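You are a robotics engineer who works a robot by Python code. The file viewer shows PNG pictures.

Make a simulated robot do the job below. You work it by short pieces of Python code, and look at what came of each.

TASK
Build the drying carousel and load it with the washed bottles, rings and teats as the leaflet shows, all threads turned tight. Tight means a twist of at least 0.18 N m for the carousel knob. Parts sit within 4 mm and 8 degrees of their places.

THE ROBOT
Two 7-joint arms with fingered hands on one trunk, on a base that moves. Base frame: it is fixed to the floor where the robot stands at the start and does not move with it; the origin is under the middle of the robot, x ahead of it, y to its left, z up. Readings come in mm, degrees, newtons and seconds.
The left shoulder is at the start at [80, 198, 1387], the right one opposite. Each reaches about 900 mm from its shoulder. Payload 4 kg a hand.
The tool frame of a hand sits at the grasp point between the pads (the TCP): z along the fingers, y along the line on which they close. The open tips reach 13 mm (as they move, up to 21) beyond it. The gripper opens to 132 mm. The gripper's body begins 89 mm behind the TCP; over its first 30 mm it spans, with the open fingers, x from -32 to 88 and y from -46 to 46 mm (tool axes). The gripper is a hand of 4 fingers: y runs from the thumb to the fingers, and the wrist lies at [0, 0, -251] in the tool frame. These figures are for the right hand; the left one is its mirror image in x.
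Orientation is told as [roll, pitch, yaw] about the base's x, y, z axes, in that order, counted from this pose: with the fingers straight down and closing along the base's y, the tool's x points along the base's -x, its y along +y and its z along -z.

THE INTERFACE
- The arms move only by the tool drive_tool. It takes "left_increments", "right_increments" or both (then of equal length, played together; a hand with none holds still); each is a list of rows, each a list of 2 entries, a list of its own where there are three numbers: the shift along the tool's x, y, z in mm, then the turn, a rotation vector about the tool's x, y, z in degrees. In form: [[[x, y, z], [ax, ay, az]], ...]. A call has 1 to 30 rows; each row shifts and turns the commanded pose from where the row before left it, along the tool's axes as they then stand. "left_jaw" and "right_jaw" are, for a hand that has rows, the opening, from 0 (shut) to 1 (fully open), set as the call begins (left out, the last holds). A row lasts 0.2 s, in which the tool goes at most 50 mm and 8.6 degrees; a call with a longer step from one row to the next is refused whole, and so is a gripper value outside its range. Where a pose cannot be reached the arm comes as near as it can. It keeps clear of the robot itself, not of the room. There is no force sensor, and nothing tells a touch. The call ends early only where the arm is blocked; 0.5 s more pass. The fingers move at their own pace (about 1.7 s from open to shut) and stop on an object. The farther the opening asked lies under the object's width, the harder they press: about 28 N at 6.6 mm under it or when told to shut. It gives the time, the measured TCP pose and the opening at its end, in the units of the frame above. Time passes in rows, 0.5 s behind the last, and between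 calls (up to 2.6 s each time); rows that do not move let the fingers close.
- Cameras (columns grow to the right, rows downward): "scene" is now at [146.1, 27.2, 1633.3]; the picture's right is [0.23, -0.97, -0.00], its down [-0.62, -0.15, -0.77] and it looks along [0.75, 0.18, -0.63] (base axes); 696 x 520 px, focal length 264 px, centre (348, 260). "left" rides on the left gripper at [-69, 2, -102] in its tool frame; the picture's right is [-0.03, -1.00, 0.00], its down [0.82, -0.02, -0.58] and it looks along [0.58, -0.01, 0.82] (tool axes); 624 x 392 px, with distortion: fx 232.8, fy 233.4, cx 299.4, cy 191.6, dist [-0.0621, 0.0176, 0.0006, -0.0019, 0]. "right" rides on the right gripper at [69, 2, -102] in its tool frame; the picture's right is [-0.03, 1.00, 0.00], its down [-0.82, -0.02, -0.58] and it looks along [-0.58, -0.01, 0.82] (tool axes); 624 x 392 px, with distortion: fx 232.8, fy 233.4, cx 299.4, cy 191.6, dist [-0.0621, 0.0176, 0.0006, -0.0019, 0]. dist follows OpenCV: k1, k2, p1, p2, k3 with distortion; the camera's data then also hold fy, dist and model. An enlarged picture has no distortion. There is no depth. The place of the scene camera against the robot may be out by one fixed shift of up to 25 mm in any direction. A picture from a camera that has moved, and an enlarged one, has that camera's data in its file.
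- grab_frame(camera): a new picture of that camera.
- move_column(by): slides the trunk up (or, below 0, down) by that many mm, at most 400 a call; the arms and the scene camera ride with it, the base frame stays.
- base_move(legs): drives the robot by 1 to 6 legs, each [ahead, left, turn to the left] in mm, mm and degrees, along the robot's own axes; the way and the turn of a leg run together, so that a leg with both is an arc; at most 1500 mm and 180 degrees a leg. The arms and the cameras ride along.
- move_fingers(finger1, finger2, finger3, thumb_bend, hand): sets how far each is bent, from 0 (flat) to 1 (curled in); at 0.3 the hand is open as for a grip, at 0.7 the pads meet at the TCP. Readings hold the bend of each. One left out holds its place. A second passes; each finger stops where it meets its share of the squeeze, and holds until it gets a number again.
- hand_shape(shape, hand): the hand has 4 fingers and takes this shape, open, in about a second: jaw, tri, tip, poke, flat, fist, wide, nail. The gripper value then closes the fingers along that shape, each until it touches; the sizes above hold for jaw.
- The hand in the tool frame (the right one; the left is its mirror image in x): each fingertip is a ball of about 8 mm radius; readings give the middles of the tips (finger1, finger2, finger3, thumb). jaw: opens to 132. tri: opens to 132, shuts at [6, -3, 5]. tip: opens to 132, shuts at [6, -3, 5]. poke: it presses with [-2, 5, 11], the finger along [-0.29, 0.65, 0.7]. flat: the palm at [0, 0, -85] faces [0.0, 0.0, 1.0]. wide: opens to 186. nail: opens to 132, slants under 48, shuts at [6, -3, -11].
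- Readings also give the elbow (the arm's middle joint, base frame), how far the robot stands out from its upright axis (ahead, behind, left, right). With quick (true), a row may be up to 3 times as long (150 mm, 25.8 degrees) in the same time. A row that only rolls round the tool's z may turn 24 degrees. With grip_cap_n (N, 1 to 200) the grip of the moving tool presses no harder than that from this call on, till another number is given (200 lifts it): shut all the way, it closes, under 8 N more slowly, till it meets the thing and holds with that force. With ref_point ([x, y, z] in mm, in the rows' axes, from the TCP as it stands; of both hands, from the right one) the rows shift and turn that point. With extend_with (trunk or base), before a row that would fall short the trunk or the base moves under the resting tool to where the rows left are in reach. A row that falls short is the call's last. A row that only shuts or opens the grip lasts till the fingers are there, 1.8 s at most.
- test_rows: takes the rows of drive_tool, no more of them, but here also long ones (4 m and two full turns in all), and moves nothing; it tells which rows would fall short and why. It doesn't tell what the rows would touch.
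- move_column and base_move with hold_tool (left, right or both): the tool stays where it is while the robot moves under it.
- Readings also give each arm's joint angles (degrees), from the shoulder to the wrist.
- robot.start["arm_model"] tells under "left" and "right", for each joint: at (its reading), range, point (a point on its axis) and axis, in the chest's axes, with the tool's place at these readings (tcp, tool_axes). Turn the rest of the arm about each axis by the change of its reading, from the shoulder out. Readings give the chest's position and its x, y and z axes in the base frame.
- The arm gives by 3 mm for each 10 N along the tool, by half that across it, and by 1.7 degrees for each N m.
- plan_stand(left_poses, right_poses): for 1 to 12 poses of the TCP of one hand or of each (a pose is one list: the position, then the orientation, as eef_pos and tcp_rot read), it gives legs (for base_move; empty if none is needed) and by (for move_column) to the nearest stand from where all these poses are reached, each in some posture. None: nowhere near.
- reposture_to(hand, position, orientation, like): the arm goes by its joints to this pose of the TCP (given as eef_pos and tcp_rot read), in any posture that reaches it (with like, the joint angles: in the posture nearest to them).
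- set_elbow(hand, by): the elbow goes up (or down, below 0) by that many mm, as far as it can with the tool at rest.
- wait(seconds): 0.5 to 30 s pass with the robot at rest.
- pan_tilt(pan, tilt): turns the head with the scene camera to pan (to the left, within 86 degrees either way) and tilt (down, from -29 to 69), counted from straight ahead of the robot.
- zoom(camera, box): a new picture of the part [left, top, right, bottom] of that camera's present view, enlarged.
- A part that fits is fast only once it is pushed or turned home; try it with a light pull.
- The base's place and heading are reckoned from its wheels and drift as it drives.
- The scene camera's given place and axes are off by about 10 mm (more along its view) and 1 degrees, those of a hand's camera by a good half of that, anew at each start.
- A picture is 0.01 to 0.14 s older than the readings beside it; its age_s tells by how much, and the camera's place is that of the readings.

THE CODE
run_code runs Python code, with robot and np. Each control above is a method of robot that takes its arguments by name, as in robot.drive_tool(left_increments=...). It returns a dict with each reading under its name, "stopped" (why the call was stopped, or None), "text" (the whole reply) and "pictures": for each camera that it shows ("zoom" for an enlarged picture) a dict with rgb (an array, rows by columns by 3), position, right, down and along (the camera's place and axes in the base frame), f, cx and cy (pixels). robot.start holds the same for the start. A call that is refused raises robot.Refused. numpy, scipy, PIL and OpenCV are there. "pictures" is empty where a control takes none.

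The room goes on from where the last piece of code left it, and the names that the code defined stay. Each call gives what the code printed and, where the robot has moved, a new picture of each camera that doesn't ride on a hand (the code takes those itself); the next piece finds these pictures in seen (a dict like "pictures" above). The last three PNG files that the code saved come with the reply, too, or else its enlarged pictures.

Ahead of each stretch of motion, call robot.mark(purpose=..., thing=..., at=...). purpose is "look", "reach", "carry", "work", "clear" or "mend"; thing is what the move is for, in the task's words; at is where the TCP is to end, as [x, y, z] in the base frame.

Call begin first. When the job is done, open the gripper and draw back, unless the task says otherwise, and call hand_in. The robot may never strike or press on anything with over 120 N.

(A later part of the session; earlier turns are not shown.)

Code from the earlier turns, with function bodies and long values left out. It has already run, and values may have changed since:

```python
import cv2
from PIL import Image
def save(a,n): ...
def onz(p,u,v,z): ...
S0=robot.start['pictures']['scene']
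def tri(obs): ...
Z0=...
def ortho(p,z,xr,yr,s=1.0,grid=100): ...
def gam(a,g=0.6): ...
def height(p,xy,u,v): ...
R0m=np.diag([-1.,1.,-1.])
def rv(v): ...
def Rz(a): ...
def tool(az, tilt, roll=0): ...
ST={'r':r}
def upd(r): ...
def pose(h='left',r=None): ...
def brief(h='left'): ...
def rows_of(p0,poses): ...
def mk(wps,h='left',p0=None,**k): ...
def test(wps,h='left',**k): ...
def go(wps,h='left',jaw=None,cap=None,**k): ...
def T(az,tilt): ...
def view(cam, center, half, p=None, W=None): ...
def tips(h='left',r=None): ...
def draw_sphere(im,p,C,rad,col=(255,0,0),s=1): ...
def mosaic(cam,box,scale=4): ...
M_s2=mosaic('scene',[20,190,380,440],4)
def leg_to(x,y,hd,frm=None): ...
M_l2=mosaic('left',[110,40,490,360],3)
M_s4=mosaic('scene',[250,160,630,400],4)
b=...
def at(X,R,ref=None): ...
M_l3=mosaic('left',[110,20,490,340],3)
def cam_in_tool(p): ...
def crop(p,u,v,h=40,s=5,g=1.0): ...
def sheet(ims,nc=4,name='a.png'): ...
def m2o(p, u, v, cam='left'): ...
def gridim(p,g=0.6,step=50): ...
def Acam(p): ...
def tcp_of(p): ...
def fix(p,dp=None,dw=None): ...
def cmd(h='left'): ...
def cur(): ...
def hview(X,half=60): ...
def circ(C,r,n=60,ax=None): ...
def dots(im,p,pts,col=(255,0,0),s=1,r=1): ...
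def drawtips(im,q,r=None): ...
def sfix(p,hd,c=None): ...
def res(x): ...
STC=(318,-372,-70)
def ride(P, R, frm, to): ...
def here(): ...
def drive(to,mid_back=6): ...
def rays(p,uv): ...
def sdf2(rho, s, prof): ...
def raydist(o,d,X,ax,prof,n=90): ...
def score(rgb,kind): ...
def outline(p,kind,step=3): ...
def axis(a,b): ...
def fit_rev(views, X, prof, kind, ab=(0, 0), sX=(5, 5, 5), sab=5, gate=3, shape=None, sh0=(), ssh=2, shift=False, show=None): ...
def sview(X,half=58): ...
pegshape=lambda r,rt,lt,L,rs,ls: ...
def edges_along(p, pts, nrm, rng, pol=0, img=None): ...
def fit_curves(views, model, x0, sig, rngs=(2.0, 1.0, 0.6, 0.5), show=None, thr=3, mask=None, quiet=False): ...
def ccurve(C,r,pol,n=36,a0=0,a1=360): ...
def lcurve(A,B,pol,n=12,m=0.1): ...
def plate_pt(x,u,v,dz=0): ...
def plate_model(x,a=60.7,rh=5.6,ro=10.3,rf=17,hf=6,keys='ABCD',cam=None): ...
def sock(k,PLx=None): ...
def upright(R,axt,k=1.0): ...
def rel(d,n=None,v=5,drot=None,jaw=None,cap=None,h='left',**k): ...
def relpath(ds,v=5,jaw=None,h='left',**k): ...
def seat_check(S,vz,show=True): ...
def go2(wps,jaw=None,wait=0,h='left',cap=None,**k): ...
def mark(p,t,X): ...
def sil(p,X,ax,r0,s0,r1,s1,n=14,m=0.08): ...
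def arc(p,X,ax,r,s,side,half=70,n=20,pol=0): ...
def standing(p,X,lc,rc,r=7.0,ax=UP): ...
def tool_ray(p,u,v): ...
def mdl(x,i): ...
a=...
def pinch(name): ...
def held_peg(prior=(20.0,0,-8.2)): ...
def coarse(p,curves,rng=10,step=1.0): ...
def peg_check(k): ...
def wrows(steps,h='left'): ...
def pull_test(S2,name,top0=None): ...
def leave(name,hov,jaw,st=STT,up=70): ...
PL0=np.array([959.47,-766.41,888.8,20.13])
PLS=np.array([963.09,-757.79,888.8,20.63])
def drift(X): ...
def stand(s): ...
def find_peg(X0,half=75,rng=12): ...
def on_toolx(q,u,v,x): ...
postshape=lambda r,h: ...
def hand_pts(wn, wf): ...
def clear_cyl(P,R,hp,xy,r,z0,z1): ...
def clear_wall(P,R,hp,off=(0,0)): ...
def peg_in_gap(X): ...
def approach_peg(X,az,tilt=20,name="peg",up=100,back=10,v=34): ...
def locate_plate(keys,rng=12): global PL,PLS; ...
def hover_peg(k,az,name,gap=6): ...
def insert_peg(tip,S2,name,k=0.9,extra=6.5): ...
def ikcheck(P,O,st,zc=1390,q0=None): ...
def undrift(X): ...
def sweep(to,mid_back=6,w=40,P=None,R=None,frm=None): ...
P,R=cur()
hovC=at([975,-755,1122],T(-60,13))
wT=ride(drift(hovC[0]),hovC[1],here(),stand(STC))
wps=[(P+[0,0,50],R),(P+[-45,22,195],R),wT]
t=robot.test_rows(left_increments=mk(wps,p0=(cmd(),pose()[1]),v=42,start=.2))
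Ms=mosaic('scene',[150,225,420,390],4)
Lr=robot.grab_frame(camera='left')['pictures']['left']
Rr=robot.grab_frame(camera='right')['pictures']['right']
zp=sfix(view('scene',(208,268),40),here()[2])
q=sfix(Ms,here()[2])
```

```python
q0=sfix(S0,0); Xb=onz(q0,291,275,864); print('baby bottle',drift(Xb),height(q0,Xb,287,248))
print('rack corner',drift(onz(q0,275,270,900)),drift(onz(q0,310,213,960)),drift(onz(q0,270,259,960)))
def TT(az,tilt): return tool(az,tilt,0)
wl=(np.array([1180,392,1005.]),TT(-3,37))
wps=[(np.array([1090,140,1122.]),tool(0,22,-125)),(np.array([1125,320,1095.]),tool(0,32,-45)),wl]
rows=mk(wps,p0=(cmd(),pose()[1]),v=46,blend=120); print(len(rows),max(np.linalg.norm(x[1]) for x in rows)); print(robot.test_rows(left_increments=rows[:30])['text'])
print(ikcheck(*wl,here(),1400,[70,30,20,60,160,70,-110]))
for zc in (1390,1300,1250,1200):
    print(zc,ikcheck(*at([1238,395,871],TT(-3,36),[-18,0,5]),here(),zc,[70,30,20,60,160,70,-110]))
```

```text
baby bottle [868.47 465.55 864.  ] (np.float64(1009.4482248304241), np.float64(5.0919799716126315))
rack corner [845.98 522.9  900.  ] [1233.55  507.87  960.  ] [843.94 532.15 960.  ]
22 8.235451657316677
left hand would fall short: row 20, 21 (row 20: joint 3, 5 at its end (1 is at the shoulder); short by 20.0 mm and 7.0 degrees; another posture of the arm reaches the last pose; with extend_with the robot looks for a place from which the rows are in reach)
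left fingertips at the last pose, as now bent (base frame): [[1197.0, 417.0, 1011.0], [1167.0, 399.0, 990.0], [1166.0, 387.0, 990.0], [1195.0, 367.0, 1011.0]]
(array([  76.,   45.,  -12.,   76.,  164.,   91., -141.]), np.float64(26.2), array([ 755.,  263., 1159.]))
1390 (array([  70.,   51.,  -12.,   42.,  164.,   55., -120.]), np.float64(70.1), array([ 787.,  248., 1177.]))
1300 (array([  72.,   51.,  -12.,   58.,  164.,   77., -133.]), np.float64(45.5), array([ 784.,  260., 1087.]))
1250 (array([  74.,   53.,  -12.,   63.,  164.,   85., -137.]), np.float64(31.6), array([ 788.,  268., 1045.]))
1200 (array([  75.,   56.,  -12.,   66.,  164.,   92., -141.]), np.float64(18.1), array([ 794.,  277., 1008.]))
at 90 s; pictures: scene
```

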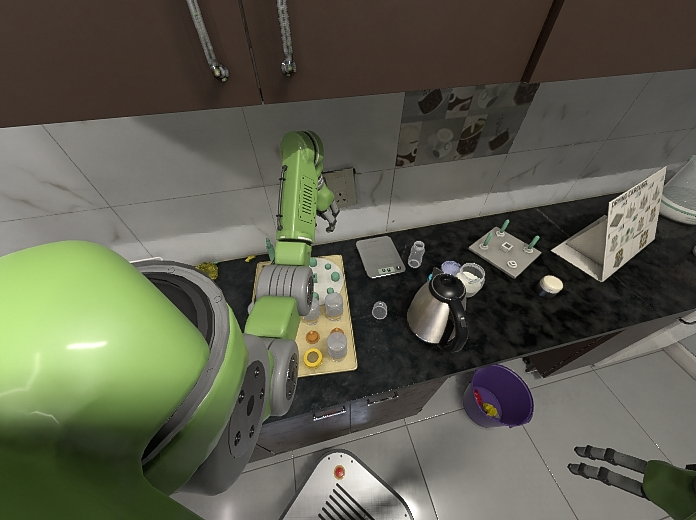

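```python
for st in ((355,250,-50),(360,290,-53),(360,330,-53)):
    print(st, 'look',ikcheck(np.array([1180,392,1005.]),TT(12,37),st,1390,[60,30,20,60,160,70,-110]))
    for zc in (1330,1280,1230):
        print('  ',zc,ikcheck(*at([1238,395,871],TT(11,36),[-18,0,5]),st,zc,[60,30,20,60,160,70,-110]),' std',ikcheck(*at([1238,395,871],T(11,20),[18,0,5]),st,zc,[60,30,20,60,160,70,50]))
```

```text
(355, 250, -50) look (array([  55.,   14.,   27.,   71.,  149.,   89., -110.]), np.float64(0.0), array([ 735.,  334., 1125.]))
   1330 (array([  55.,   27.,   14.,   54.,  157.,   70., -103.]), np.float64(0.0), array([ 768.,  337., 1077.]))  std (array([ 56.,  45.,   8.,  37., 154.,  83.,  71.]), np.float64(0.0), array([ 830.,  345., 1140.]))
   1280 (array([  55.,   25.,   19.,   59.,  154.,   80., -107.]), np.float64(0.0), array([ 770.,  337., 1034.]))  std (array([ 56.,  42.,  14.,  42., 150.,  94.,  67.]), np.float64(0.0), array([ 828.,  345., 1095.]))
   1230 (array([  55.,   25.,   24.,   61.,  150.,   89., -111.]), np.float64(0.0), array([777., 337., 996.]))  std (array([ 56.,  42.,  20.,  44., 146., 104.,  63.]), np.float64(0.0), array([ 832.,  346., 1058.]))
(360, 290, -53) look (array([  55.,   12.,   28.,   73.,  147.,   91., -107.]), np.float64(0.0), array([ 736.,  352., 1121.]))
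   1330 (array([  55.,   24.,   15.,   57.,  154.,   72., -100.]), np.float64(0.0), array([ 767.,  354., 1070.]))  std (array([ 56.,  41.,  11.,  41., 152.,  87.,  73.]), np.float64(0.0), array([ 828.,  360., 1127.]))
   1280 (array([  55.,   23.,   20.,   61.,  151.,   81., -104.]), np.float64(0.0), array([ 770.,  354., 1027.]))  std (array([ 56.,  39.,  17.,  45., 148.,  97.,  68.]), np.float64(0.0), array([ 828.,  360., 1084.]))
   1230 (array([  55.,   22.,   26.,   63.,  148.,   90., -108.]), np.float64(0.0), array([777., 354., 990.]))  std (array([ 56.,  38.,  23.,  46., 144., 106.,  64.]), np.float64(0.0), array([ 832.,  361., 1049.]))
(360, 330, -53) look (array([  50.,   12.,   28.,   73.,  143.,   92., -103.]), np.float64(0.0), array([ 736.,  378., 1121.]))
   1330 (array([ 51.,  24.,  15.,  57., 151.,  72., -95.]), np.float64(0.0), array([ 767.,  378., 1070.]))  std (array([ 52.,  41.,  11.,  42., 150.,  87.,  77.]), np.float64(0.0), array([ 827.,  382., 1126.]))
   1280 (array([  51.,   23.,   20.,   61.,  148.,   82., -100.]), np.float64(0.0), array([ 770.,  378., 1027.]))  std (array([ 52.,  38.,  17.,  45., 146.,  98.,  72.]), np.float64(0.0), array([ 828.,  382., 1083.]))
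   1230 (array([  51.,   22.,   26.,   63.,  145.,   91., -104.]), np.float64(0.0), array([777., 378., 990.]))  std (array([ 52.,  38.,  23.,  47., 142., 107.,  67.]), np.float64(0.0), array([ 832.,  382., 1048.]))
at 90 s; pictures: none, as the robot has not moved
```

```python
ST5=stand((358,250,-50)); print(ST5,ikcheck(*at([1238,395,871],TT(11,36),[-18,0,5]),ST5,1385,[60,30,20,60,160,70,-110]))
mark("mend","dropped fourth peg",[1180,392,1005])
r=upd(robot.base_move(legs=[leg_to(*ST5)])); brief()
wl=(np.array([1178,390,1000.]),TT(11,37))
wps=[(np.array([1115,290,1105.]),tool(5,28,-75)),wl]
rows=mk(wps,p0=(cmd(),pose()[1]),v=46,blend=120); t=robot.test_rows(left_increments=rows[:30]); print(len(rows),t['text'])
if 'every row is in reach' in t:
    go2(wps,v=46,blend=120,jaw=0.8)
    vh=hview([1225,395,868],110); save(cv2.resize(gridim(vh,.7),None,fx=2,fy=2,interpolation=cv2.INTER_CUBIC),'a.png'); print(ST['r']['left_fingertips'])
```

```text
(np.float64(340.8382452030846), np.float64(245.83597848698412), np.float64(-48.53344936751637)) (array([ 54.,  37.,   4.,  40., 161.,  53., -96.]), np.float64(0.0), array([ 779.,  339., 1149.]))
t 92.0 pos [1081.1, 147.8, 1123.9] rot [0.4, 13.1, 140.6] w 34.4 q [32.4, 25.5, 41.6, 58.3, 124.4, 149.7, 7.6] elb [776.6, 258.0, 1224.8] base [344.4, 250.0, -48.1] chestz 1405.6
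19 every row is in reach
left fingertips at the last pose, as now bent (base frame): [[1190.0, 418.0, 1007.0], [1165.0, 394.0, 986.0], [1167.0, 382.0, 986.0], [1200.0, 369.0, 1007.0]]
rows 19 err [ 0.  -0.4  0.1] [ 0.28  0.26 -0.26]
t 96.4 pos [1178.0, 389.6, 1000.1] rot [0.4, -36.8, 10.5] w 104.9 q [52.8, 11.9, 35.2, 59.5, 151.9, 83.0, -107.6] elb [727.5, 333.4, 1149.8] base [344.4, 249.6, -48.1] chestz 1402.6
[[-18.0, 59.5, 5.8], [18.2, 60.1, 5.3], [18.4, -60.5, 6.2], [-18.3, -61.6, 5.9]]
at 96 s; pictures: scene, a.png
```

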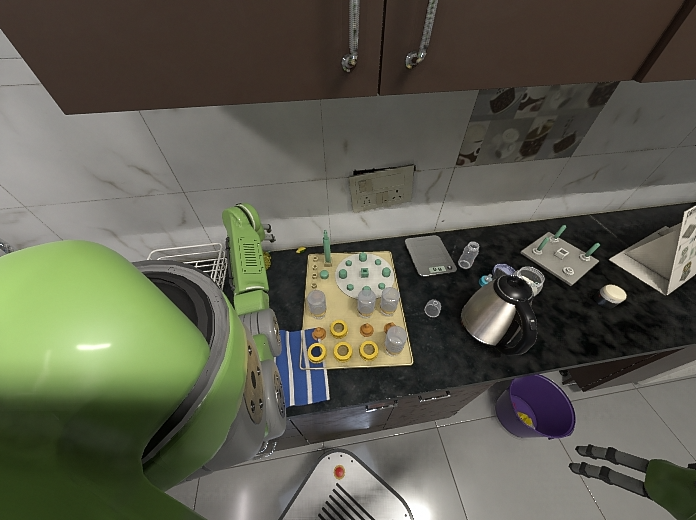

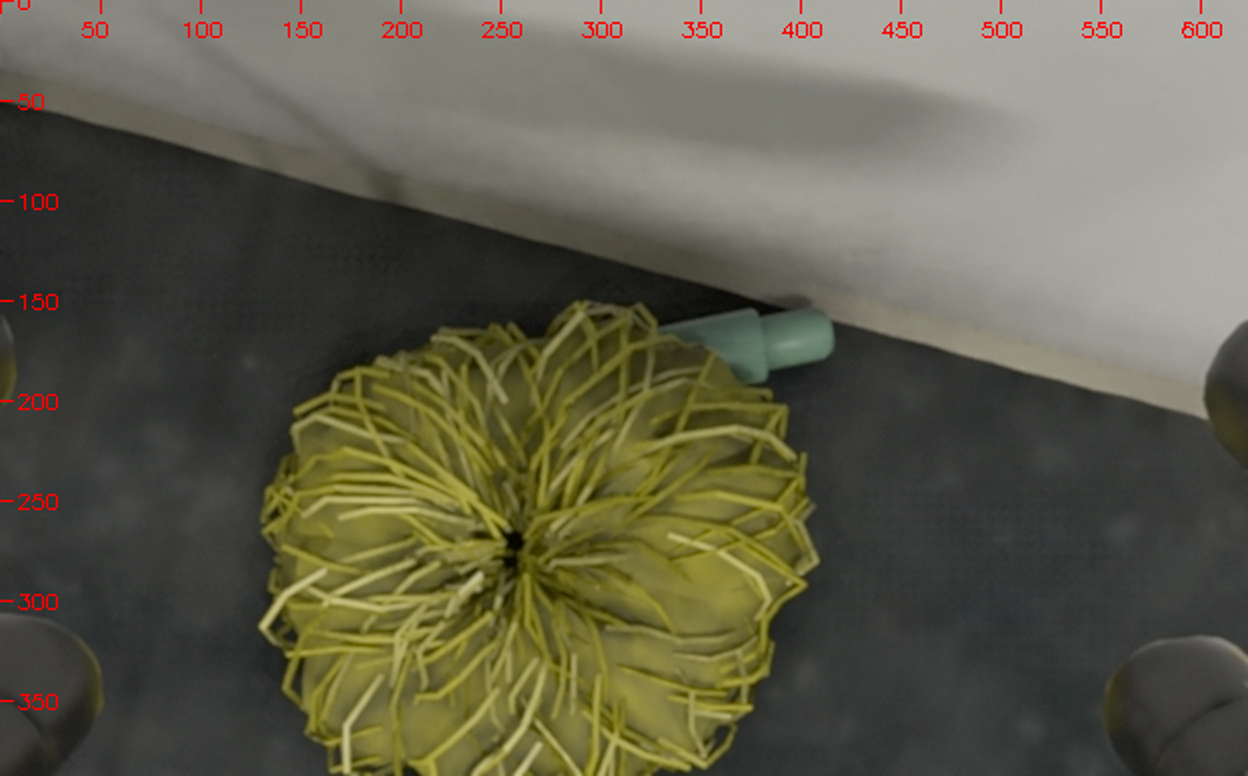

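```python
vz=hview([1240,365,868],52); vh_look=vh
ML=fix(mosaic('left',[130,40,470,330],3))
# earlier views of the scrubber, in the first wheel frame
a=ortho(sfix(Z0,0),880,(1080,1300),(280,500),2.5,50)
qn=dict(ML); a_=PLS[3]-PL0[3]; qn['position']=undrift(ML['position'])+[-4.8,4.2,0]
for k in ('right','down','along'): qn[k]=Rz(-a_)@ML[k]
b=ortho(qn,880,(1080,1300),(280,500),2.5,50)
sheet([gam(a,.7),gam(b,.7)],2,'b.png'); save(cv2.resize(gridim(vz,.7),None,fx=2,fy=2,interpolation=cv2.INTER_CUBIC),'a.png')
```

```text
Traceback (most recent call last):
  File "code71", line 4, in <module>
    a=ortho(sfix(Z0,0),880,(1080,1300),(280,500),2.5,50)
  File "code9", line 16, in ortho
    im=cv2.remap(p['rgb'],uv[...,0],uv[...,1],cv2.INTER_CUBIC)
                 ~^^^^^^^
KeyError: 'rgb'
at 96 s; pictures: 374_zoom.png, 375_zoom.png, 376_zoom.png
```

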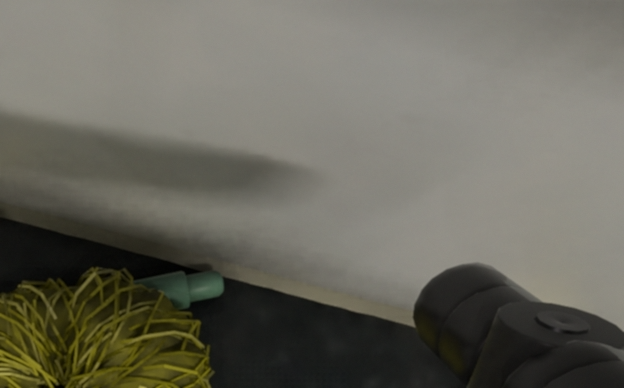

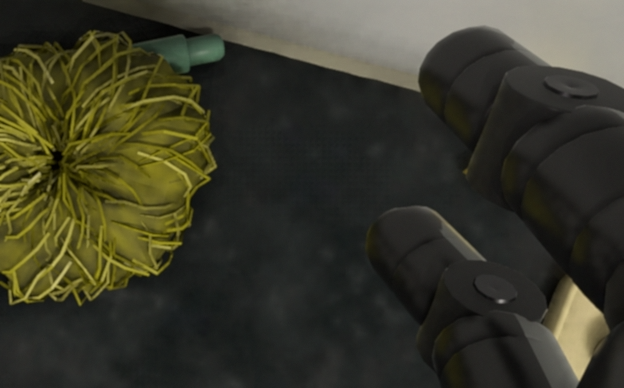

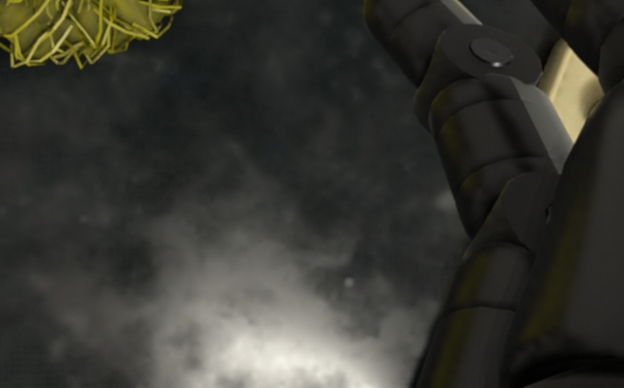

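```python
Z0['rgb']=np.array(Image.open('002_zoom.png').convert('RGB'))
a=ortho(sfix(Z0,0),880,(1080,1300),(280,500),2.5,50)
qn=dict(ML); a_=PLS[3]-PL0[3]; qn['position']=undrift(ML['position'])+[-4.8,4.2,0]
for k in ('right','down','along'): qn[k]=Rz(-a_)@ML[k]
b=ortho(qn,880,(1080,1300),(280,500),2.5,50)
sheet([gam(a,.7),gam(b,.7)],2,'b.png'); save(cv2.resize(gridim(vz,.7),None,fx=2,fy=2,interpolation=cv2.INTER_CUBIC),'a.png')
```

```text
Traceback (most recent call last):
  File "code72", line 1, in <module>
    Z0['rgb']=np.array(Image.open('002_zoom.png').convert('RGB'))
                       ~~~~~~~~~~^^^^^^^^^^^^^^^^
FileNotFoundError: [Errno 2] No such file or directory: '002_zoom.png'
at 96 s; pictures: none, as the robot has not moved
```

```python
a=ortho(sfix(S0,0),880,(1080,1300),(280,500),2.5,50)
a2=ortho(sfix(M_s2,0),880,(1080,1300),(280,500),2.5,50)
qn=dict(ML); a_=PLS[3]-PL0[3]; qn['position']=undrift(ML['position'])+[-4.8,4.2,0]
for k in ('right','down','along'): qn[k]=Rz(-a_)@ML[k]
b=ortho(qn,880,(1080,1300),(280,500),2.5,50)
sheet([gam(a,.7),gam(b,.7)],2,'b.png'); save(cv2.resize(gridim(vz,.7),None,fx=2,fy=2,interpolation=cv2.INTER_CUBIC),'a.png')
```

```text
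at 96 s; pictures: b.png, a.png
```

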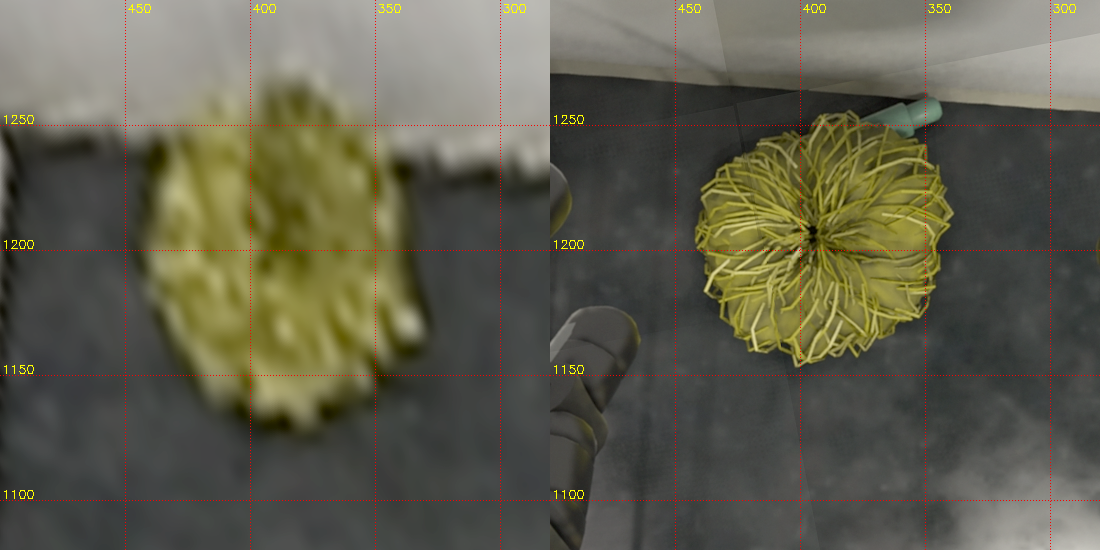

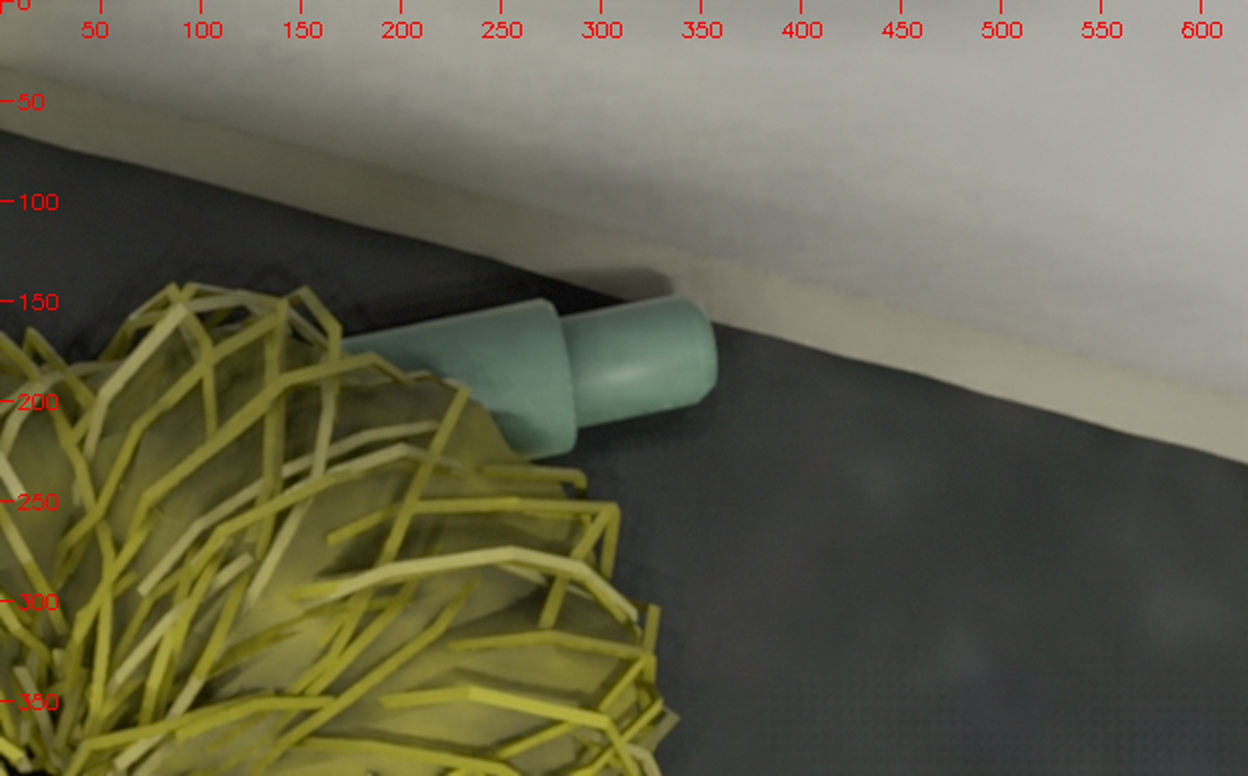

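```python
print(vz['position'],vz['f'])
for z in (867,869,872):
    a,b=onz(vz,271,149,z),onz(vz,286,226.5,z); print(z,'shoulder',(a+b)/2,np.linalg.norm(a-b))
z=869
e1,e2=onz(vz,171,168,z),onz(vz,270,149,z); s1,s2=onz(vz,289,213.5,z),onz(vz,345,202.5,z); t1,t2=onz(vz,281,158,z),onz(vz,337,147.5,z)
for A,B in ((e1,e2),(s1,s2),(t1,t2)): print(np.degrees(np.arctan2(*(B-A)[1::-1])))
print('tip',onz(vz,357.5,173,z))
print('wall foot',[onz(vz,u,v,862) for u,v in ((0,65),(270,137),(624,231))],[onz(vh_look,u,v,862) for u,v in ((0,50),(600,208))])
# counter height from the head camera at two stands: plate corners and tray corners
q4=sfix(M_s4,-35.3); q2=sfix(M_s2,0); 
print('tray corners',tri([(q4,460,396),(q2,650,337),(sfix(Z0,0),551,213)]),tri([(q4,358,862),(q2,745,674),(sfix(Z0,0),452,516)]))
print('cap foot',tri([(q4,533,671),(q2,820,468),(sfix(Z0,0),606,412)]))
print('hand views of tray corner',tri([(fix(M_l2),770,334),(fix(M_l3),527,487)]))
```

```text
[1170.18  387.88 1116.86] 1355.7
867 shoulder [1240.83  370.83  867.  ] 14.701210883198899
869 shoulder [1240.27  370.97  869.  ] 14.583537135919213
872 shoulder [1239.42  371.17  872.  ] 14.407026514999762
-66.76595128986621
-66.56791144556749
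-67.01894157569174
tip [1246.05  357.29  869.  ]
wall foot [array([1253.81,  426.85,  862.  ]), array([1251.35,  374.07,  862.  ]), array([1248.19,  304.59,  862.  ])] [array([1258.06,  529.24,  862.  ]), array([1247.24,  280.18,  862.  ])]
tray corners (array([1152.  , -133.61,  854.42]), [1.7, 1.6, 1.1]) (array([700.35, -45.69, 865.14]), [1.1, 0.6, 1.6])
cap foot (array([ 848.44, -180.28,  865.25]), [0.6, 0.3, 0.8])
hand views of tray corner (array([1248.91,  212.69,  811.63]), [5.1, 5.1])
at 96 s; pictures: none, as the robot has not moved
```

```python
mark("mend","dropped fourth peg",[1190,382,880])
r=upd(robot.move_fingers(finger2=0.0,finger3=0.0,hand='left')); print(r['left_fingertips'],r['left_bend'])
TIPC=np.array([1246.05,357.3,0]); AZP=-66.8
def hookpt(az,s=62,off=17.5,z=872.5):
    u=Rz(az)@[1,0,0]; n=Rz(az+90)@[1,0,0]; return TIPC-s*u+off*n+[0,0,z]
Rh=Rz(-35)@rv([-4,0,0])@rv([0,-18,0])@R0m
F1=np.array(r['left_fingertips'][0])
for az in (AZP,-30,5):
    w=at(hookpt(az),Rh,F1); print(az,(w[0]+np.array(r['left_fingertips'])@Rh.T).round(0).tolist(),'cam corner',w[0]+Rh@[-88,20,-89])
    for zc in (1400,1310,1280): print('  ',zc,ikcheck(*w,here(),zc))
w=at(hookpt(AZP,z=1000),Rh,F1); print(ikcheck(*w,here(),1400))
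```

```text
[[-18.0, 59.5, 5.8], [18.1, 95.1, -8.4], [17.9, -97.9, -8.6], [-17.6, -61.4, 5.0]] [0.38, 0.08, 0.07, 0.34]
-66.8 [[1238.0, 421.0, 872.0], [1226.0, 473.0, 872.0], [1116.0, 315.0, 886.0], [1168.0, 323.0, 882.0]] cam corner [1250.12  373.91  986.77]
   1400 (array([  57.,   53.,  -12.,   44.,  164.,   88., -161.]), np.float64(40.2), array([ 813.,  366., 1198.]))
   1310 (array([  59.,   59.,  -12.,   46.,  164.,  101., -167.]), np.float64(4.4), array([ 829.,  380., 1136.]))
   1280 (array([  60.,   50.,   14.,   31.,  164.,  102., -168.]), np.float64(0.0), array([ 832.,  382., 1129.]))
-30 [[1201.0, 403.0, 872.0], [1190.0, 455.0, 872.0], [1080.0, 297.0, 886.0], [1131.0, 305.0, 882.0]] cam corner [1213.52  356.18  986.77]
   1400 (array([  57.,   47.,  -12.,   54.,  164.,   94., -163.]), np.float64(19.7), array([ 789.,  363., 1169.]))
   1310 (array([  59.,   33.,   28.,   35.,  163.,  104., -167.]), np.float64(0.0), array([ 794.,  370., 1119.]))
   1280 (array([  59.,   32.,   33.,   36.,  160.,  109., -169.]), np.float64(0.0), array([ 794.,  370., 1098.]))
5 [[1183.0, 369.0, 872.0], [1172.0, 421.0, 872.0], [1061.0, 263.0, 886.0], [1113.0, 271.0, 882.0]] cam corner [1195.17  322.06  986.77]
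   1400 (array([  55.,   42.,  -12.,   61.,  164.,   97., -161.]), np.float64(9.4), array([ 772.,  350., 1150.]))
   1310 (array([  55.,   24.,   35.,   40.,  161.,  107., -165.]), np.float64(0.0), array([ 773.,  353., 1102.]))
   1280 (array([  55.,   24.,   39.,   40.,  158.,  112., -166.]), np.float64(0.0), array([ 775.,  353., 1082.]))
(array([  60.,   49.,   18.,   27.,  164.,  102., -168.]), np.float64(0.0), array([ 832.,  382., 1256.]))
at 98 s; pictures: scene
```

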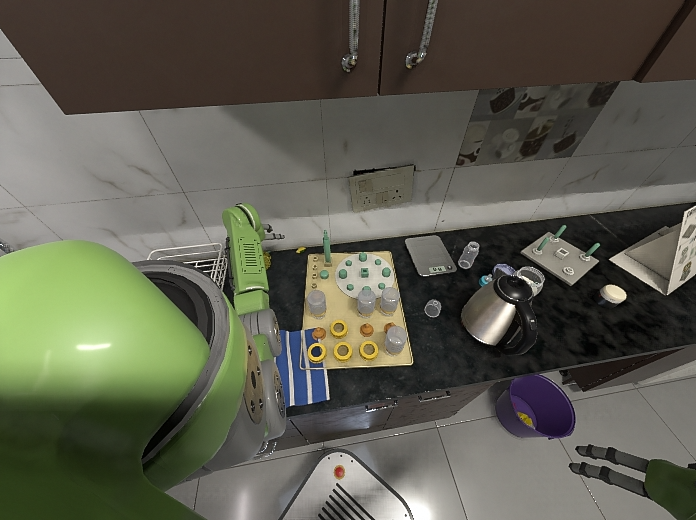

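```python
FT=np.array([F1,[18,106,-15],[18,-106,-15],[-18,-61,5]])
for az,tilt in ((-30,22),(-22,24),(-15,26),(-8,27)):
    Rh=Rz(az)@rv([-1.5,0,0])@rv([0,-tilt,0])@R0m
    w=at(hookpt(AZP),Rh,F1); cc=w[0]+Rh@[-88,20,-89]; print(az,tilt,'tipz',(w[0]+FT@Rh.T)[:,2].round(0),'cam gap',round(1251.35+0.045*(cc[1]-374)-cc[0],1))
    for zc in (1320,1290,1260): print('  ',zc,ikcheck(*w,here(),zc))
```

```text
-30 22 tipz [872. 877. 883. 876.] cam gap 6.5
   1320 (array([  58.,   52.,  -12.,   57.,  164.,   97., -160.]), np.float64(10.0), array([ 806.,  371., 1111.]))
   1290 (array([  59.,   48.,   -1.,   53.,  164.,  101., -161.]), np.float64(0.1), array([ 810.,  375., 1090.]))
   1260 (array([  59.,   39.,   26.,   35.,  164.,  101., -161.]), np.float64(0.0), array([ 810.,  375., 1089.]))
-22 24 tipz [872. 876. 881. 876.] cam gap 3.9
   1320 (array([  57.,   49.,  -12.,   60.,  164.,   94., -149.]), np.float64(8.8), array([ 799.,  364., 1100.]))
   1290 (array([  58.,   43.,    4.,   54.,  164.,   97., -151.]), np.float64(0.1), array([ 802.,  367., 1079.]))
   1260 (array([  58.,   35.,   28.,   38.,  164.,   98., -151.]), np.float64(0.0), array([ 802.,  367., 1078.]))
-15 26 tipz [872. 874. 880. 876.] cam gap 2.7
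   1320 (array([  56.,   48.,  -12.,   62.,  164.,   89., -139.]), np.float64(6.0), array([ 793.,  357., 1092.]))
   1290 (array([  56.,   37.,   13.,   51.,  164.,   92., -141.]), np.float64(0.0), array([ 794.,  360., 1077.]))
   1260 (array([  56.,   32.,   29.,   41.,  163.,   94., -141.]), np.float64(0.0), array([ 795.,  360., 1069.]))
-8 27 tipz [872. 873. 879. 876.] cam gap -0.1
   1320 (array([  55.,   40.,    3.,   53.,  164.,   84., -130.]), np.float64(0.1), array([ 792.,  352., 1095.]))
   1290 (array([  55.,   32.,   25.,   41.,  163.,   86., -130.]), np.float64(0.0), array([ 792.,  352., 1088.]))
   1260 (array([  55.,   32.,   29.,   42.,  161.,   91., -132.]), np.float64(0.0), array([ 793.,  353., 1065.]))
at 98 s; pictures: none, as the robot has not moved
```

```python
Rh=Rz(-30)@rv([-1.5,0,0])@rv([0,-23,0])@R0m
def hookpt(az,s=65,off=16.5,z=872.5):
    u=Rz(az)@[1,0,0]; n=Rz(az+90)@[1,0,0]; return TIPC-s*u+off*n+[0,0,z]
w=at(hookpt(AZP,z=872.5+130+32)+[-12,0,0],Rh,F1)
t=robot.test_rows(left_increments=mk([w],p0=(cmd(),pose()[1]),v=36)); print(t['text'])
if 'every row is in reach' in t:
    mark("mend","dropped fourth peg",w[0]-[0,0,130]); go2([w],v=36); print(ST['r']['left_fingertips'])
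    r=upd(robot.move_column(by=-130)); brief(); print(r['left_fingertips'],tips().round(1))
    vz2=hview([1240,371,868],52); vh2=hview([1235,390,868],130); im=gridim(vh2,.7); drawtips(im,vh2)
    sheet([gridim(vz2,.7),im],2)
```

```text
every row is in reach
left fingertips at the last pose, as now bent (base frame): [[1224.0, 424.0, 1034.0], [1208.0, 474.0, 1032.0], [1111.0, 306.0, 1038.0], [1163.0, 319.0, 1039.0]]
rows 9 err [-0.14  0.29 -0.96] [-0.31 -0.41  0.14]
t 100.1 pos [1177.4, 381.7, 1033.4] rot [-1.7, -23.5, -29.2] w 106.3 q [60.1, 31.0, 35.1, 38.7, 162.8, 106.3, -163.4] elb [792.7, 375.2, 1222.3] base [344.4, 249.6, -48.1] chestz 1402.6
[[-17.7, 61.1, 6.1], [18.1, 103.4, -12.1], [18.1, -102.0, -11.7], [-17.6, -61.4, 5.0]]
t 102.6 pos [1176.5, 382.4, 904.4] rot [-1.7, -23.5, -29.2] w 106.3 q [60.1, 30.8, 35.2, 38.7, 162.8, 106.3, -163.4] elb [795.9, 376.4, 1092.4] base [344.4, 249.6, -48.1] chestz 1272.4
[[-17.7, 61.1, 6.1], [18.1, 103.4, -12.1], [17.8, -103.0, -12.2], [-17.6, -61.4, 5.0]] [[1223.1  426.1  904.2]
 [1209.5  482.8  905.5]
 [1106.9  303.8  911.3]
 [1161.7  320.2  908.5]]
at 103 s; pictures: scene, a.png
```

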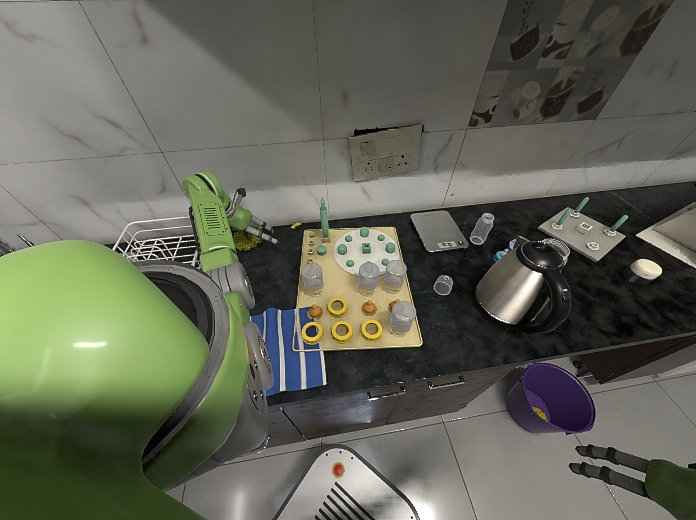

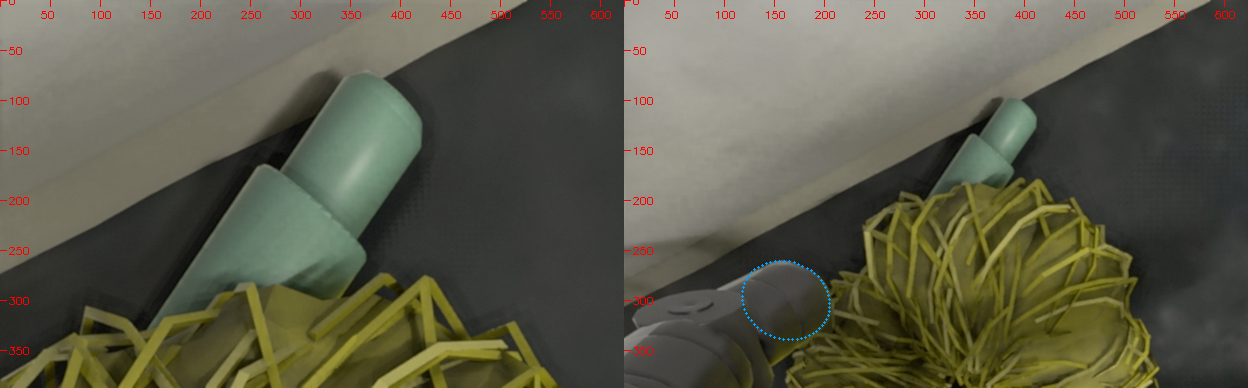

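```python
print(vz2['position'],vz2['f'])
for z in (864,867,870,873):
    a,b=onz(vz,271,149,z),onz(vz,286,226.5,z); c,d=onz(vz2,262.5,165,z),onz(vz2,366,257,z)
    print(z,np.linalg.norm(a-b).round(2),np.linalg.norm(c-d).round(2),(a+b)/2,(c+d)/2)
z=869
for A,B in (((149,328),(260,166)),((283,173),(345,80)),((358,237),(418,150))): print(np.degrees(np.arctan2(*(onz(vz2,*B,z)-onz(vz2,*A,z))[1::-1])))
print('tip',onz(vz2,398,103,z))
for z in (858,862,866): print(z,[onz(vz2,u,v,z)[:2] for u,v in ((0,273),(527,0))],[onz(vz,u,v,z)[:2] for u,v in ((0,65),(624,231))])
# cup height on the tray, from the view of the fourth peg
```

```text
[1194.92  376.59 1020.4 ] 1305.2
864 14.88 14.3 [1241.68  370.63  864.  ] [1240.05  371.45  864.  ]
867 14.7 14.03 [1240.83  370.83  867.  ] [1239.18  371.55  867.  ]
870 14.52 13.75 [1239.99  371.04  870.  ] [1238.32  371.65  870.  ]
873 14.35 13.48 [1239.14  371.24  873.  ] [1237.45  371.75  873.  ]
-66.3918418374489
-65.54451535504538
-65.8453944541208
tip [1243.58  358.64  869.  ]
858 [array([1252.84,  406.07]), array([1249.5 ,  339.55])] [array([1255.12,  427.46]), array([1249.41,  303.28])]
862 [array([1251.42,  405.35]), array([1248.15,  340.46])] [array([1253.81,  426.85]), array([1248.19,  304.59])]
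866 [array([1249.99,  404.62]), array([1246.81,  341.37])] [array([1252.49,  426.24]), array([1246.97,  305.9 ])]
at 103 s; pictures: none, as the robot has not moved
```

```python
TIPC=np.array([1244.3,358.3,0]); AZP=-66.1; F1=np.array(ST['r']['left_fingertips'][0]); Rh=pose()[1]
ws=[at(hookpt(AZP,off=19,z=896),Rh,F1),at(hookpt(AZP,off=18.5,z=871.5),Rh,F1)]+[at(hookpt(a,s=64,off=15,z=871.5),Rh,F1) for a in (-56,-45)]
t=robot.test_rows(left_increments=mk(ws,p0=(cmd(),Rh),v=8,blend=3)); print(t['text'])
if 'every row is in reach' in t:
    mark("mend","dropped fourth peg",ws[-1][0]); go2(ws,v=8,blend=3,start=.6,end=.4); print(tips().round(1),ST['r']['left_fingertips'])
    vz2=hview([1236,366,868],60); vh2=hview([1215,385,868],150); im=gridim(vh2,.7); drawtips(im,vh2); dots(im,vh2,circ([1196,405,880],48,40))
    sheet([gridim(vz2,.7),im],2)
```

```text
every row is in reach
left fingertips at the last pose, as now bent (base frame): [[1209.0, 414.0, 872.0], [1196.0, 471.0, 873.0], [1093.0, 292.0, 878.0], [1148.0, 309.0, 876.0]]
rows 10 err [-0.72  0.03  0.6 ] [ 0.08 -0.04  0.04]
t 104.9 pos [1162.3, 370.5, 872.3] rot [-1.6, -23.5, -29.2] w 106.3 q [59.2, 26.9, 32.7, 46.7, 161.8, 107.9, -162.9] elb [780.5, 365.8, 1053.6] base [344.4, 249.6, -48.1] chestz 1256.5
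[[1208.9  414.2  872.2]
 [1195.2  470.9  873.5]
 [1092.7  291.8  879. ]
 [1147.5  308.3  876.3]] [[-17.7, 61.1, 6.1], [18.1, 103.4, -12.1], [17.8, -103.0, -12.2], [-17.6, -61.4, 5.0]]
at 105 s; pictures: scene, a.png
```

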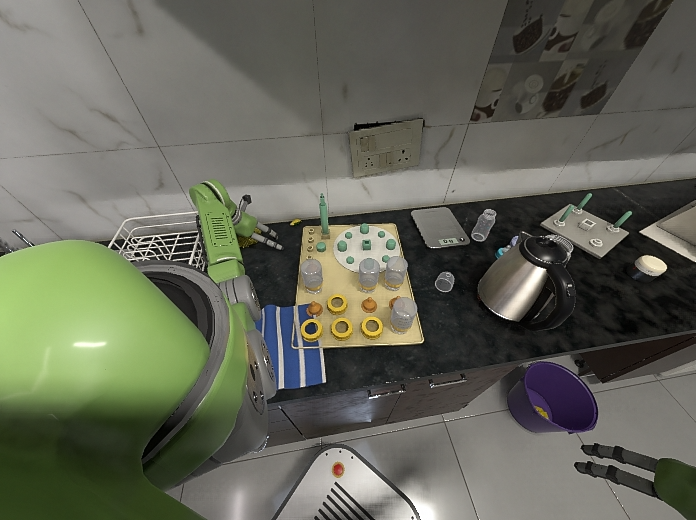

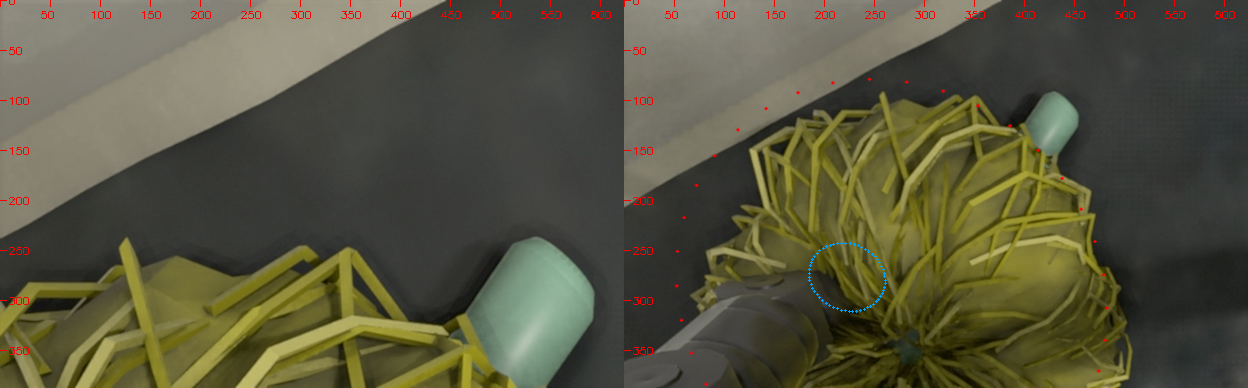

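```python
print('tip before',onz(vz2,566,265,867))
r=upd(robot.move_fingers(finger1=0.57,thumb_bend=0.57,hand='left')); print(r['left_fingertips'],r['left_bend']); print(tips().round(1))
vh2=hview([1185,365,868],130); im=gridim(vh2,.7); drawtips(im,vh2)
save(cv2.resize(im,None,fx=2,fy=2,interpolation=cv2.INTER_CUBIC),'a.png')
```

```text
tip before [1220.1   347.52  867.  ]
[[-18.2, 30.7, 5.4], [18.1, 103.4, -12.1], [17.8, -103.0, -12.2], [-17.9, -33.0, 6.2]] [0.56, 0.0, 0.0, 0.4]
[[1194.   388.   873.6]
 [1195.2  471.1  873.2]
 [1092.9  292.   879. ]
 [1162.4  332.7  874.5]]
at 106 s; pictures: scene, a.png
```

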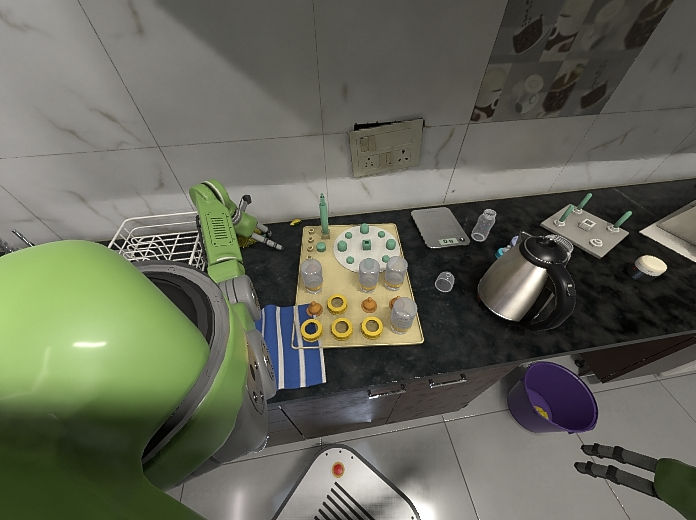

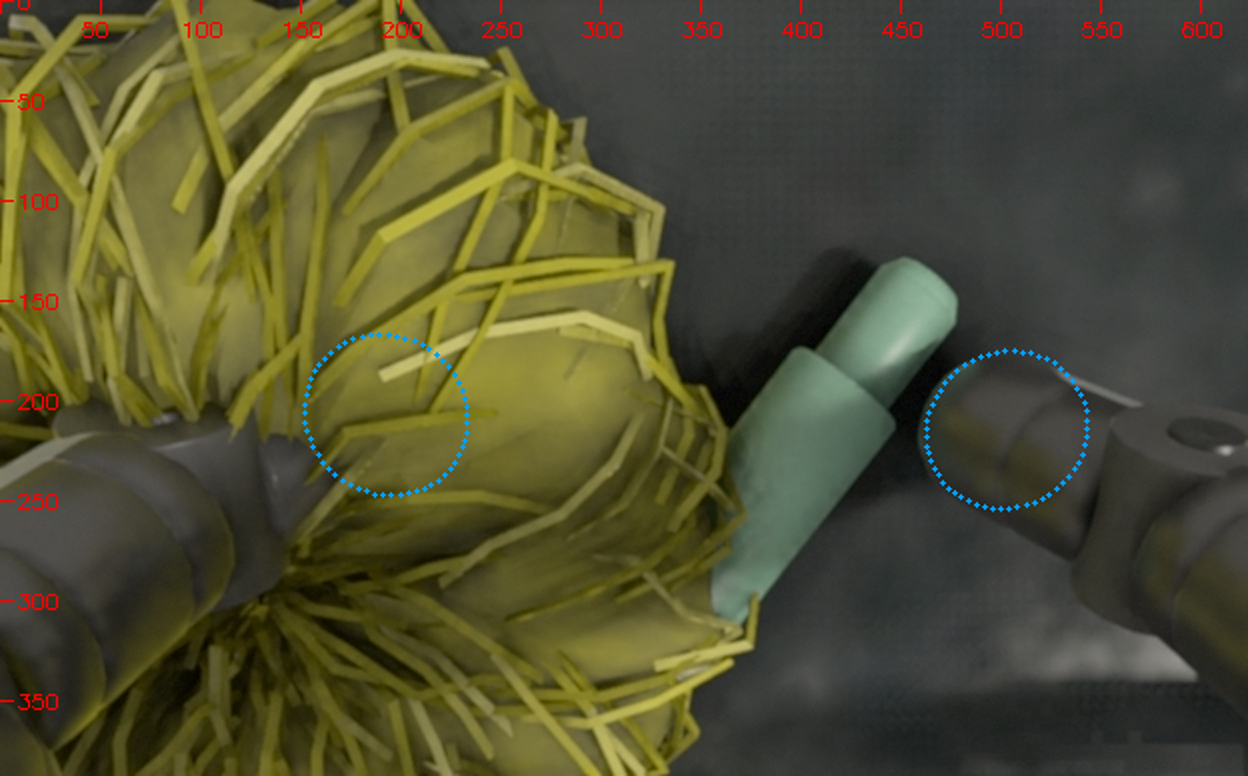

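```python
tp=onz(vh2,465,138,867); sh_=onz(vh2,423,193,867); azp=np.degrees(np.arctan2(*(onz(vh2,447,212,867)-onz(vh2,378,298,867))[1::-1])); print(tp,sh_,azp)
azp=-66.0
r=upd(robot.move_fingers(finger1=0.605,thumb_bend=0.605,hand='left')); print(r['left_fingertips'],r['left_bend']); print(tips().round(1))
P,R=cur(); ft=np.array(r['left_fingertips']); CEN=(ft[0]+ft[3])/2; c0=P+R@CEN; print('centre',c0)
u=Rz(azp)@[1,0,0]; n=Rz(azp+90)@[1,0,0]
cpeg=tp-39*u; cpeg[2]=872; print('peg middle',cpeg)
D=np.linalg.norm(ft[0]-ft[3]); az_contact=azp+90-np.degrees(np.arcsin(28/D))-90+90-90+0
az_contact=azp+np.degrees(np.arccos(28/D)); print(D,az_contact)
def Rd(az): return Rz(az)@rv([-0.8,0,0])@rv([0,-21,0])@R0m
ws=[at(cpeg,Rd(az_contact-4),CEN)]; c=cpeg.copy()
for k in range(1,6):
    a=azp+k*14.6; c=c-7*(Rz(a-7+90)@[1,0,0]); ws.append(at(c,Rd(az_contact+k*14.6),CEN))
print(c,[(w[0]+ft@w[1].T).round(0).tolist() for w in ws[-2:]])
rows=mk(ws,p0=(cmd(),pose()[1]),v=22,blend=5); t=robot.test_rows(left_increments=rows); print(len(rows),t['text'])
vh2=hview([1185,365,868],130); im=gridim(vh2,.7); drawtips(im,vh2); save(im,'a.png')
```

```text
[1180.61  330.01  867.  ] [1174.71  343.13  867.  ] -66.74932330537914
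[[-18.3, 24.6, 4.7], [18.1, 103.4, -12.1], [17.8, -103.0, -12.2], [-17.8, -20.9, 4.4]] [0.6, 0.0, 0.0, 0.6]
[[1190.8  382.8  874.4]
 [1195.2  471.1  873.2]
 [1092.9  292.   879. ]
 [1167.8  343.7  875.7]]
centre [1179.71  362.8   875.  ]
peg middle [1164.75  365.64  872.  ]
45.50373611034593 -13.976199793165698
[1148.76  337.04  872.  ] [[[1133.0, 360.0, 872.0], [1049.0, 389.0, 873.0], [1194.0, 242.0, 876.0], [1164.0, 328.0, 872.0]], [[1129.0, 349.0, 872.0], [1041.0, 355.0, 873.0], [1218.0, 249.0, 876.0], [1168.0, 325.0, 872.0]]]
25 every row is in reach
left fingertips at the last pose, as now bent (base frame): [[1129.0, 349.0, 871.0], [1042.0, 356.0, 873.0], [1218.0, 249.0, 876.0], [1169.0, 324.0, 873.0]]
at 108 s; pictures: scene, a.png
```

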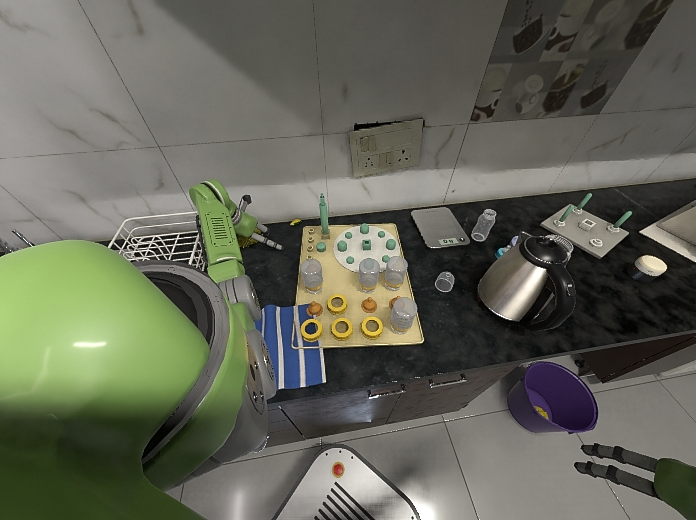

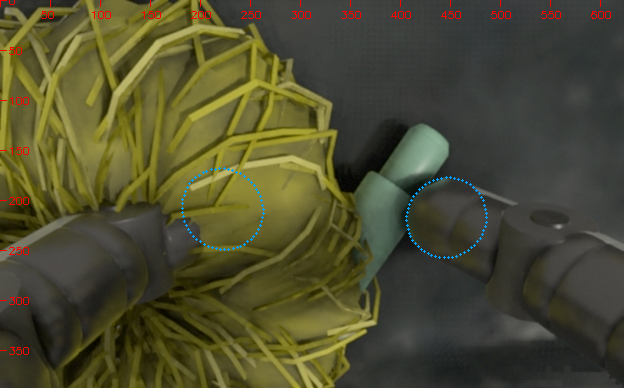

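```python
tp=onz(vh2,437,137,867); print(tp)
cpeg=tp-38*u; cpeg[2]=871.8; print('peg middle',cpeg)
ws=[at(cpeg,Rd(az_contact-5),CEN)]; c=cpeg.copy()
for k in range(1,6):
    a=azp+k*14.6; c=c-5*(Rz(a-7+90)@[1,0,0]); ws.append(at(c,Rd(az_contact+k*14.6),CEN))
print(c,[(w[0]+ft@w[1].T).round(0).tolist() for w in ws[-1:]])
mark("mend","dropped fourth peg",ws[-1][0]); go2(ws,v=24,blend=5,end=.2); print(tips().round(1),ST['r']['left_fingertips'])
vh2=hview([c[0],c[1],868],130); im=gridim(vh2,.7); drawtips(im,vh2); save(cv2.resize(im,None,fx=2,fy=2,interpolation=cv2.INTER_CUBIC),'a.png')
```

```text
[1183.65  335.25  867.  ]
peg middle [1168.19  369.96  871.8 ]
[1156.77  349.53  871.8 ] [[[1137.0, 361.0, 871.0], [1049.0, 368.0, 873.0], [1226.0, 262.0, 876.0], [1176.0, 338.0, 872.0]]]
rows 23 err [-1.57 -0.02  0.19] [ 0.17  0.29 -0.2 ]
t 112.7 pos [1147.3, 332.7, 869.8] rot [-0.5, -21.0, 59.0] w 31.7 q [41.6, 32.2, 27.0, 46.0, 121.6, 117.4, -67.5] elb [795.6, 291.7, 1058.6] base [344.4, 249.6, -48.1] chestz 1256.3
[[1136.   361.5  871.8]
 [1047.8  368.1  873.8]
 [1227.1  258.6  878.7]
 [1175.8  337.3  872.4]] [[-18.3, 24.6, 4.7], [18.1, 103.4, -12.1], [17.8, -106.7, -15.4], [-18.3, -22.0, 4.4]]
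at 113 s; pictures: scene, a.png
```

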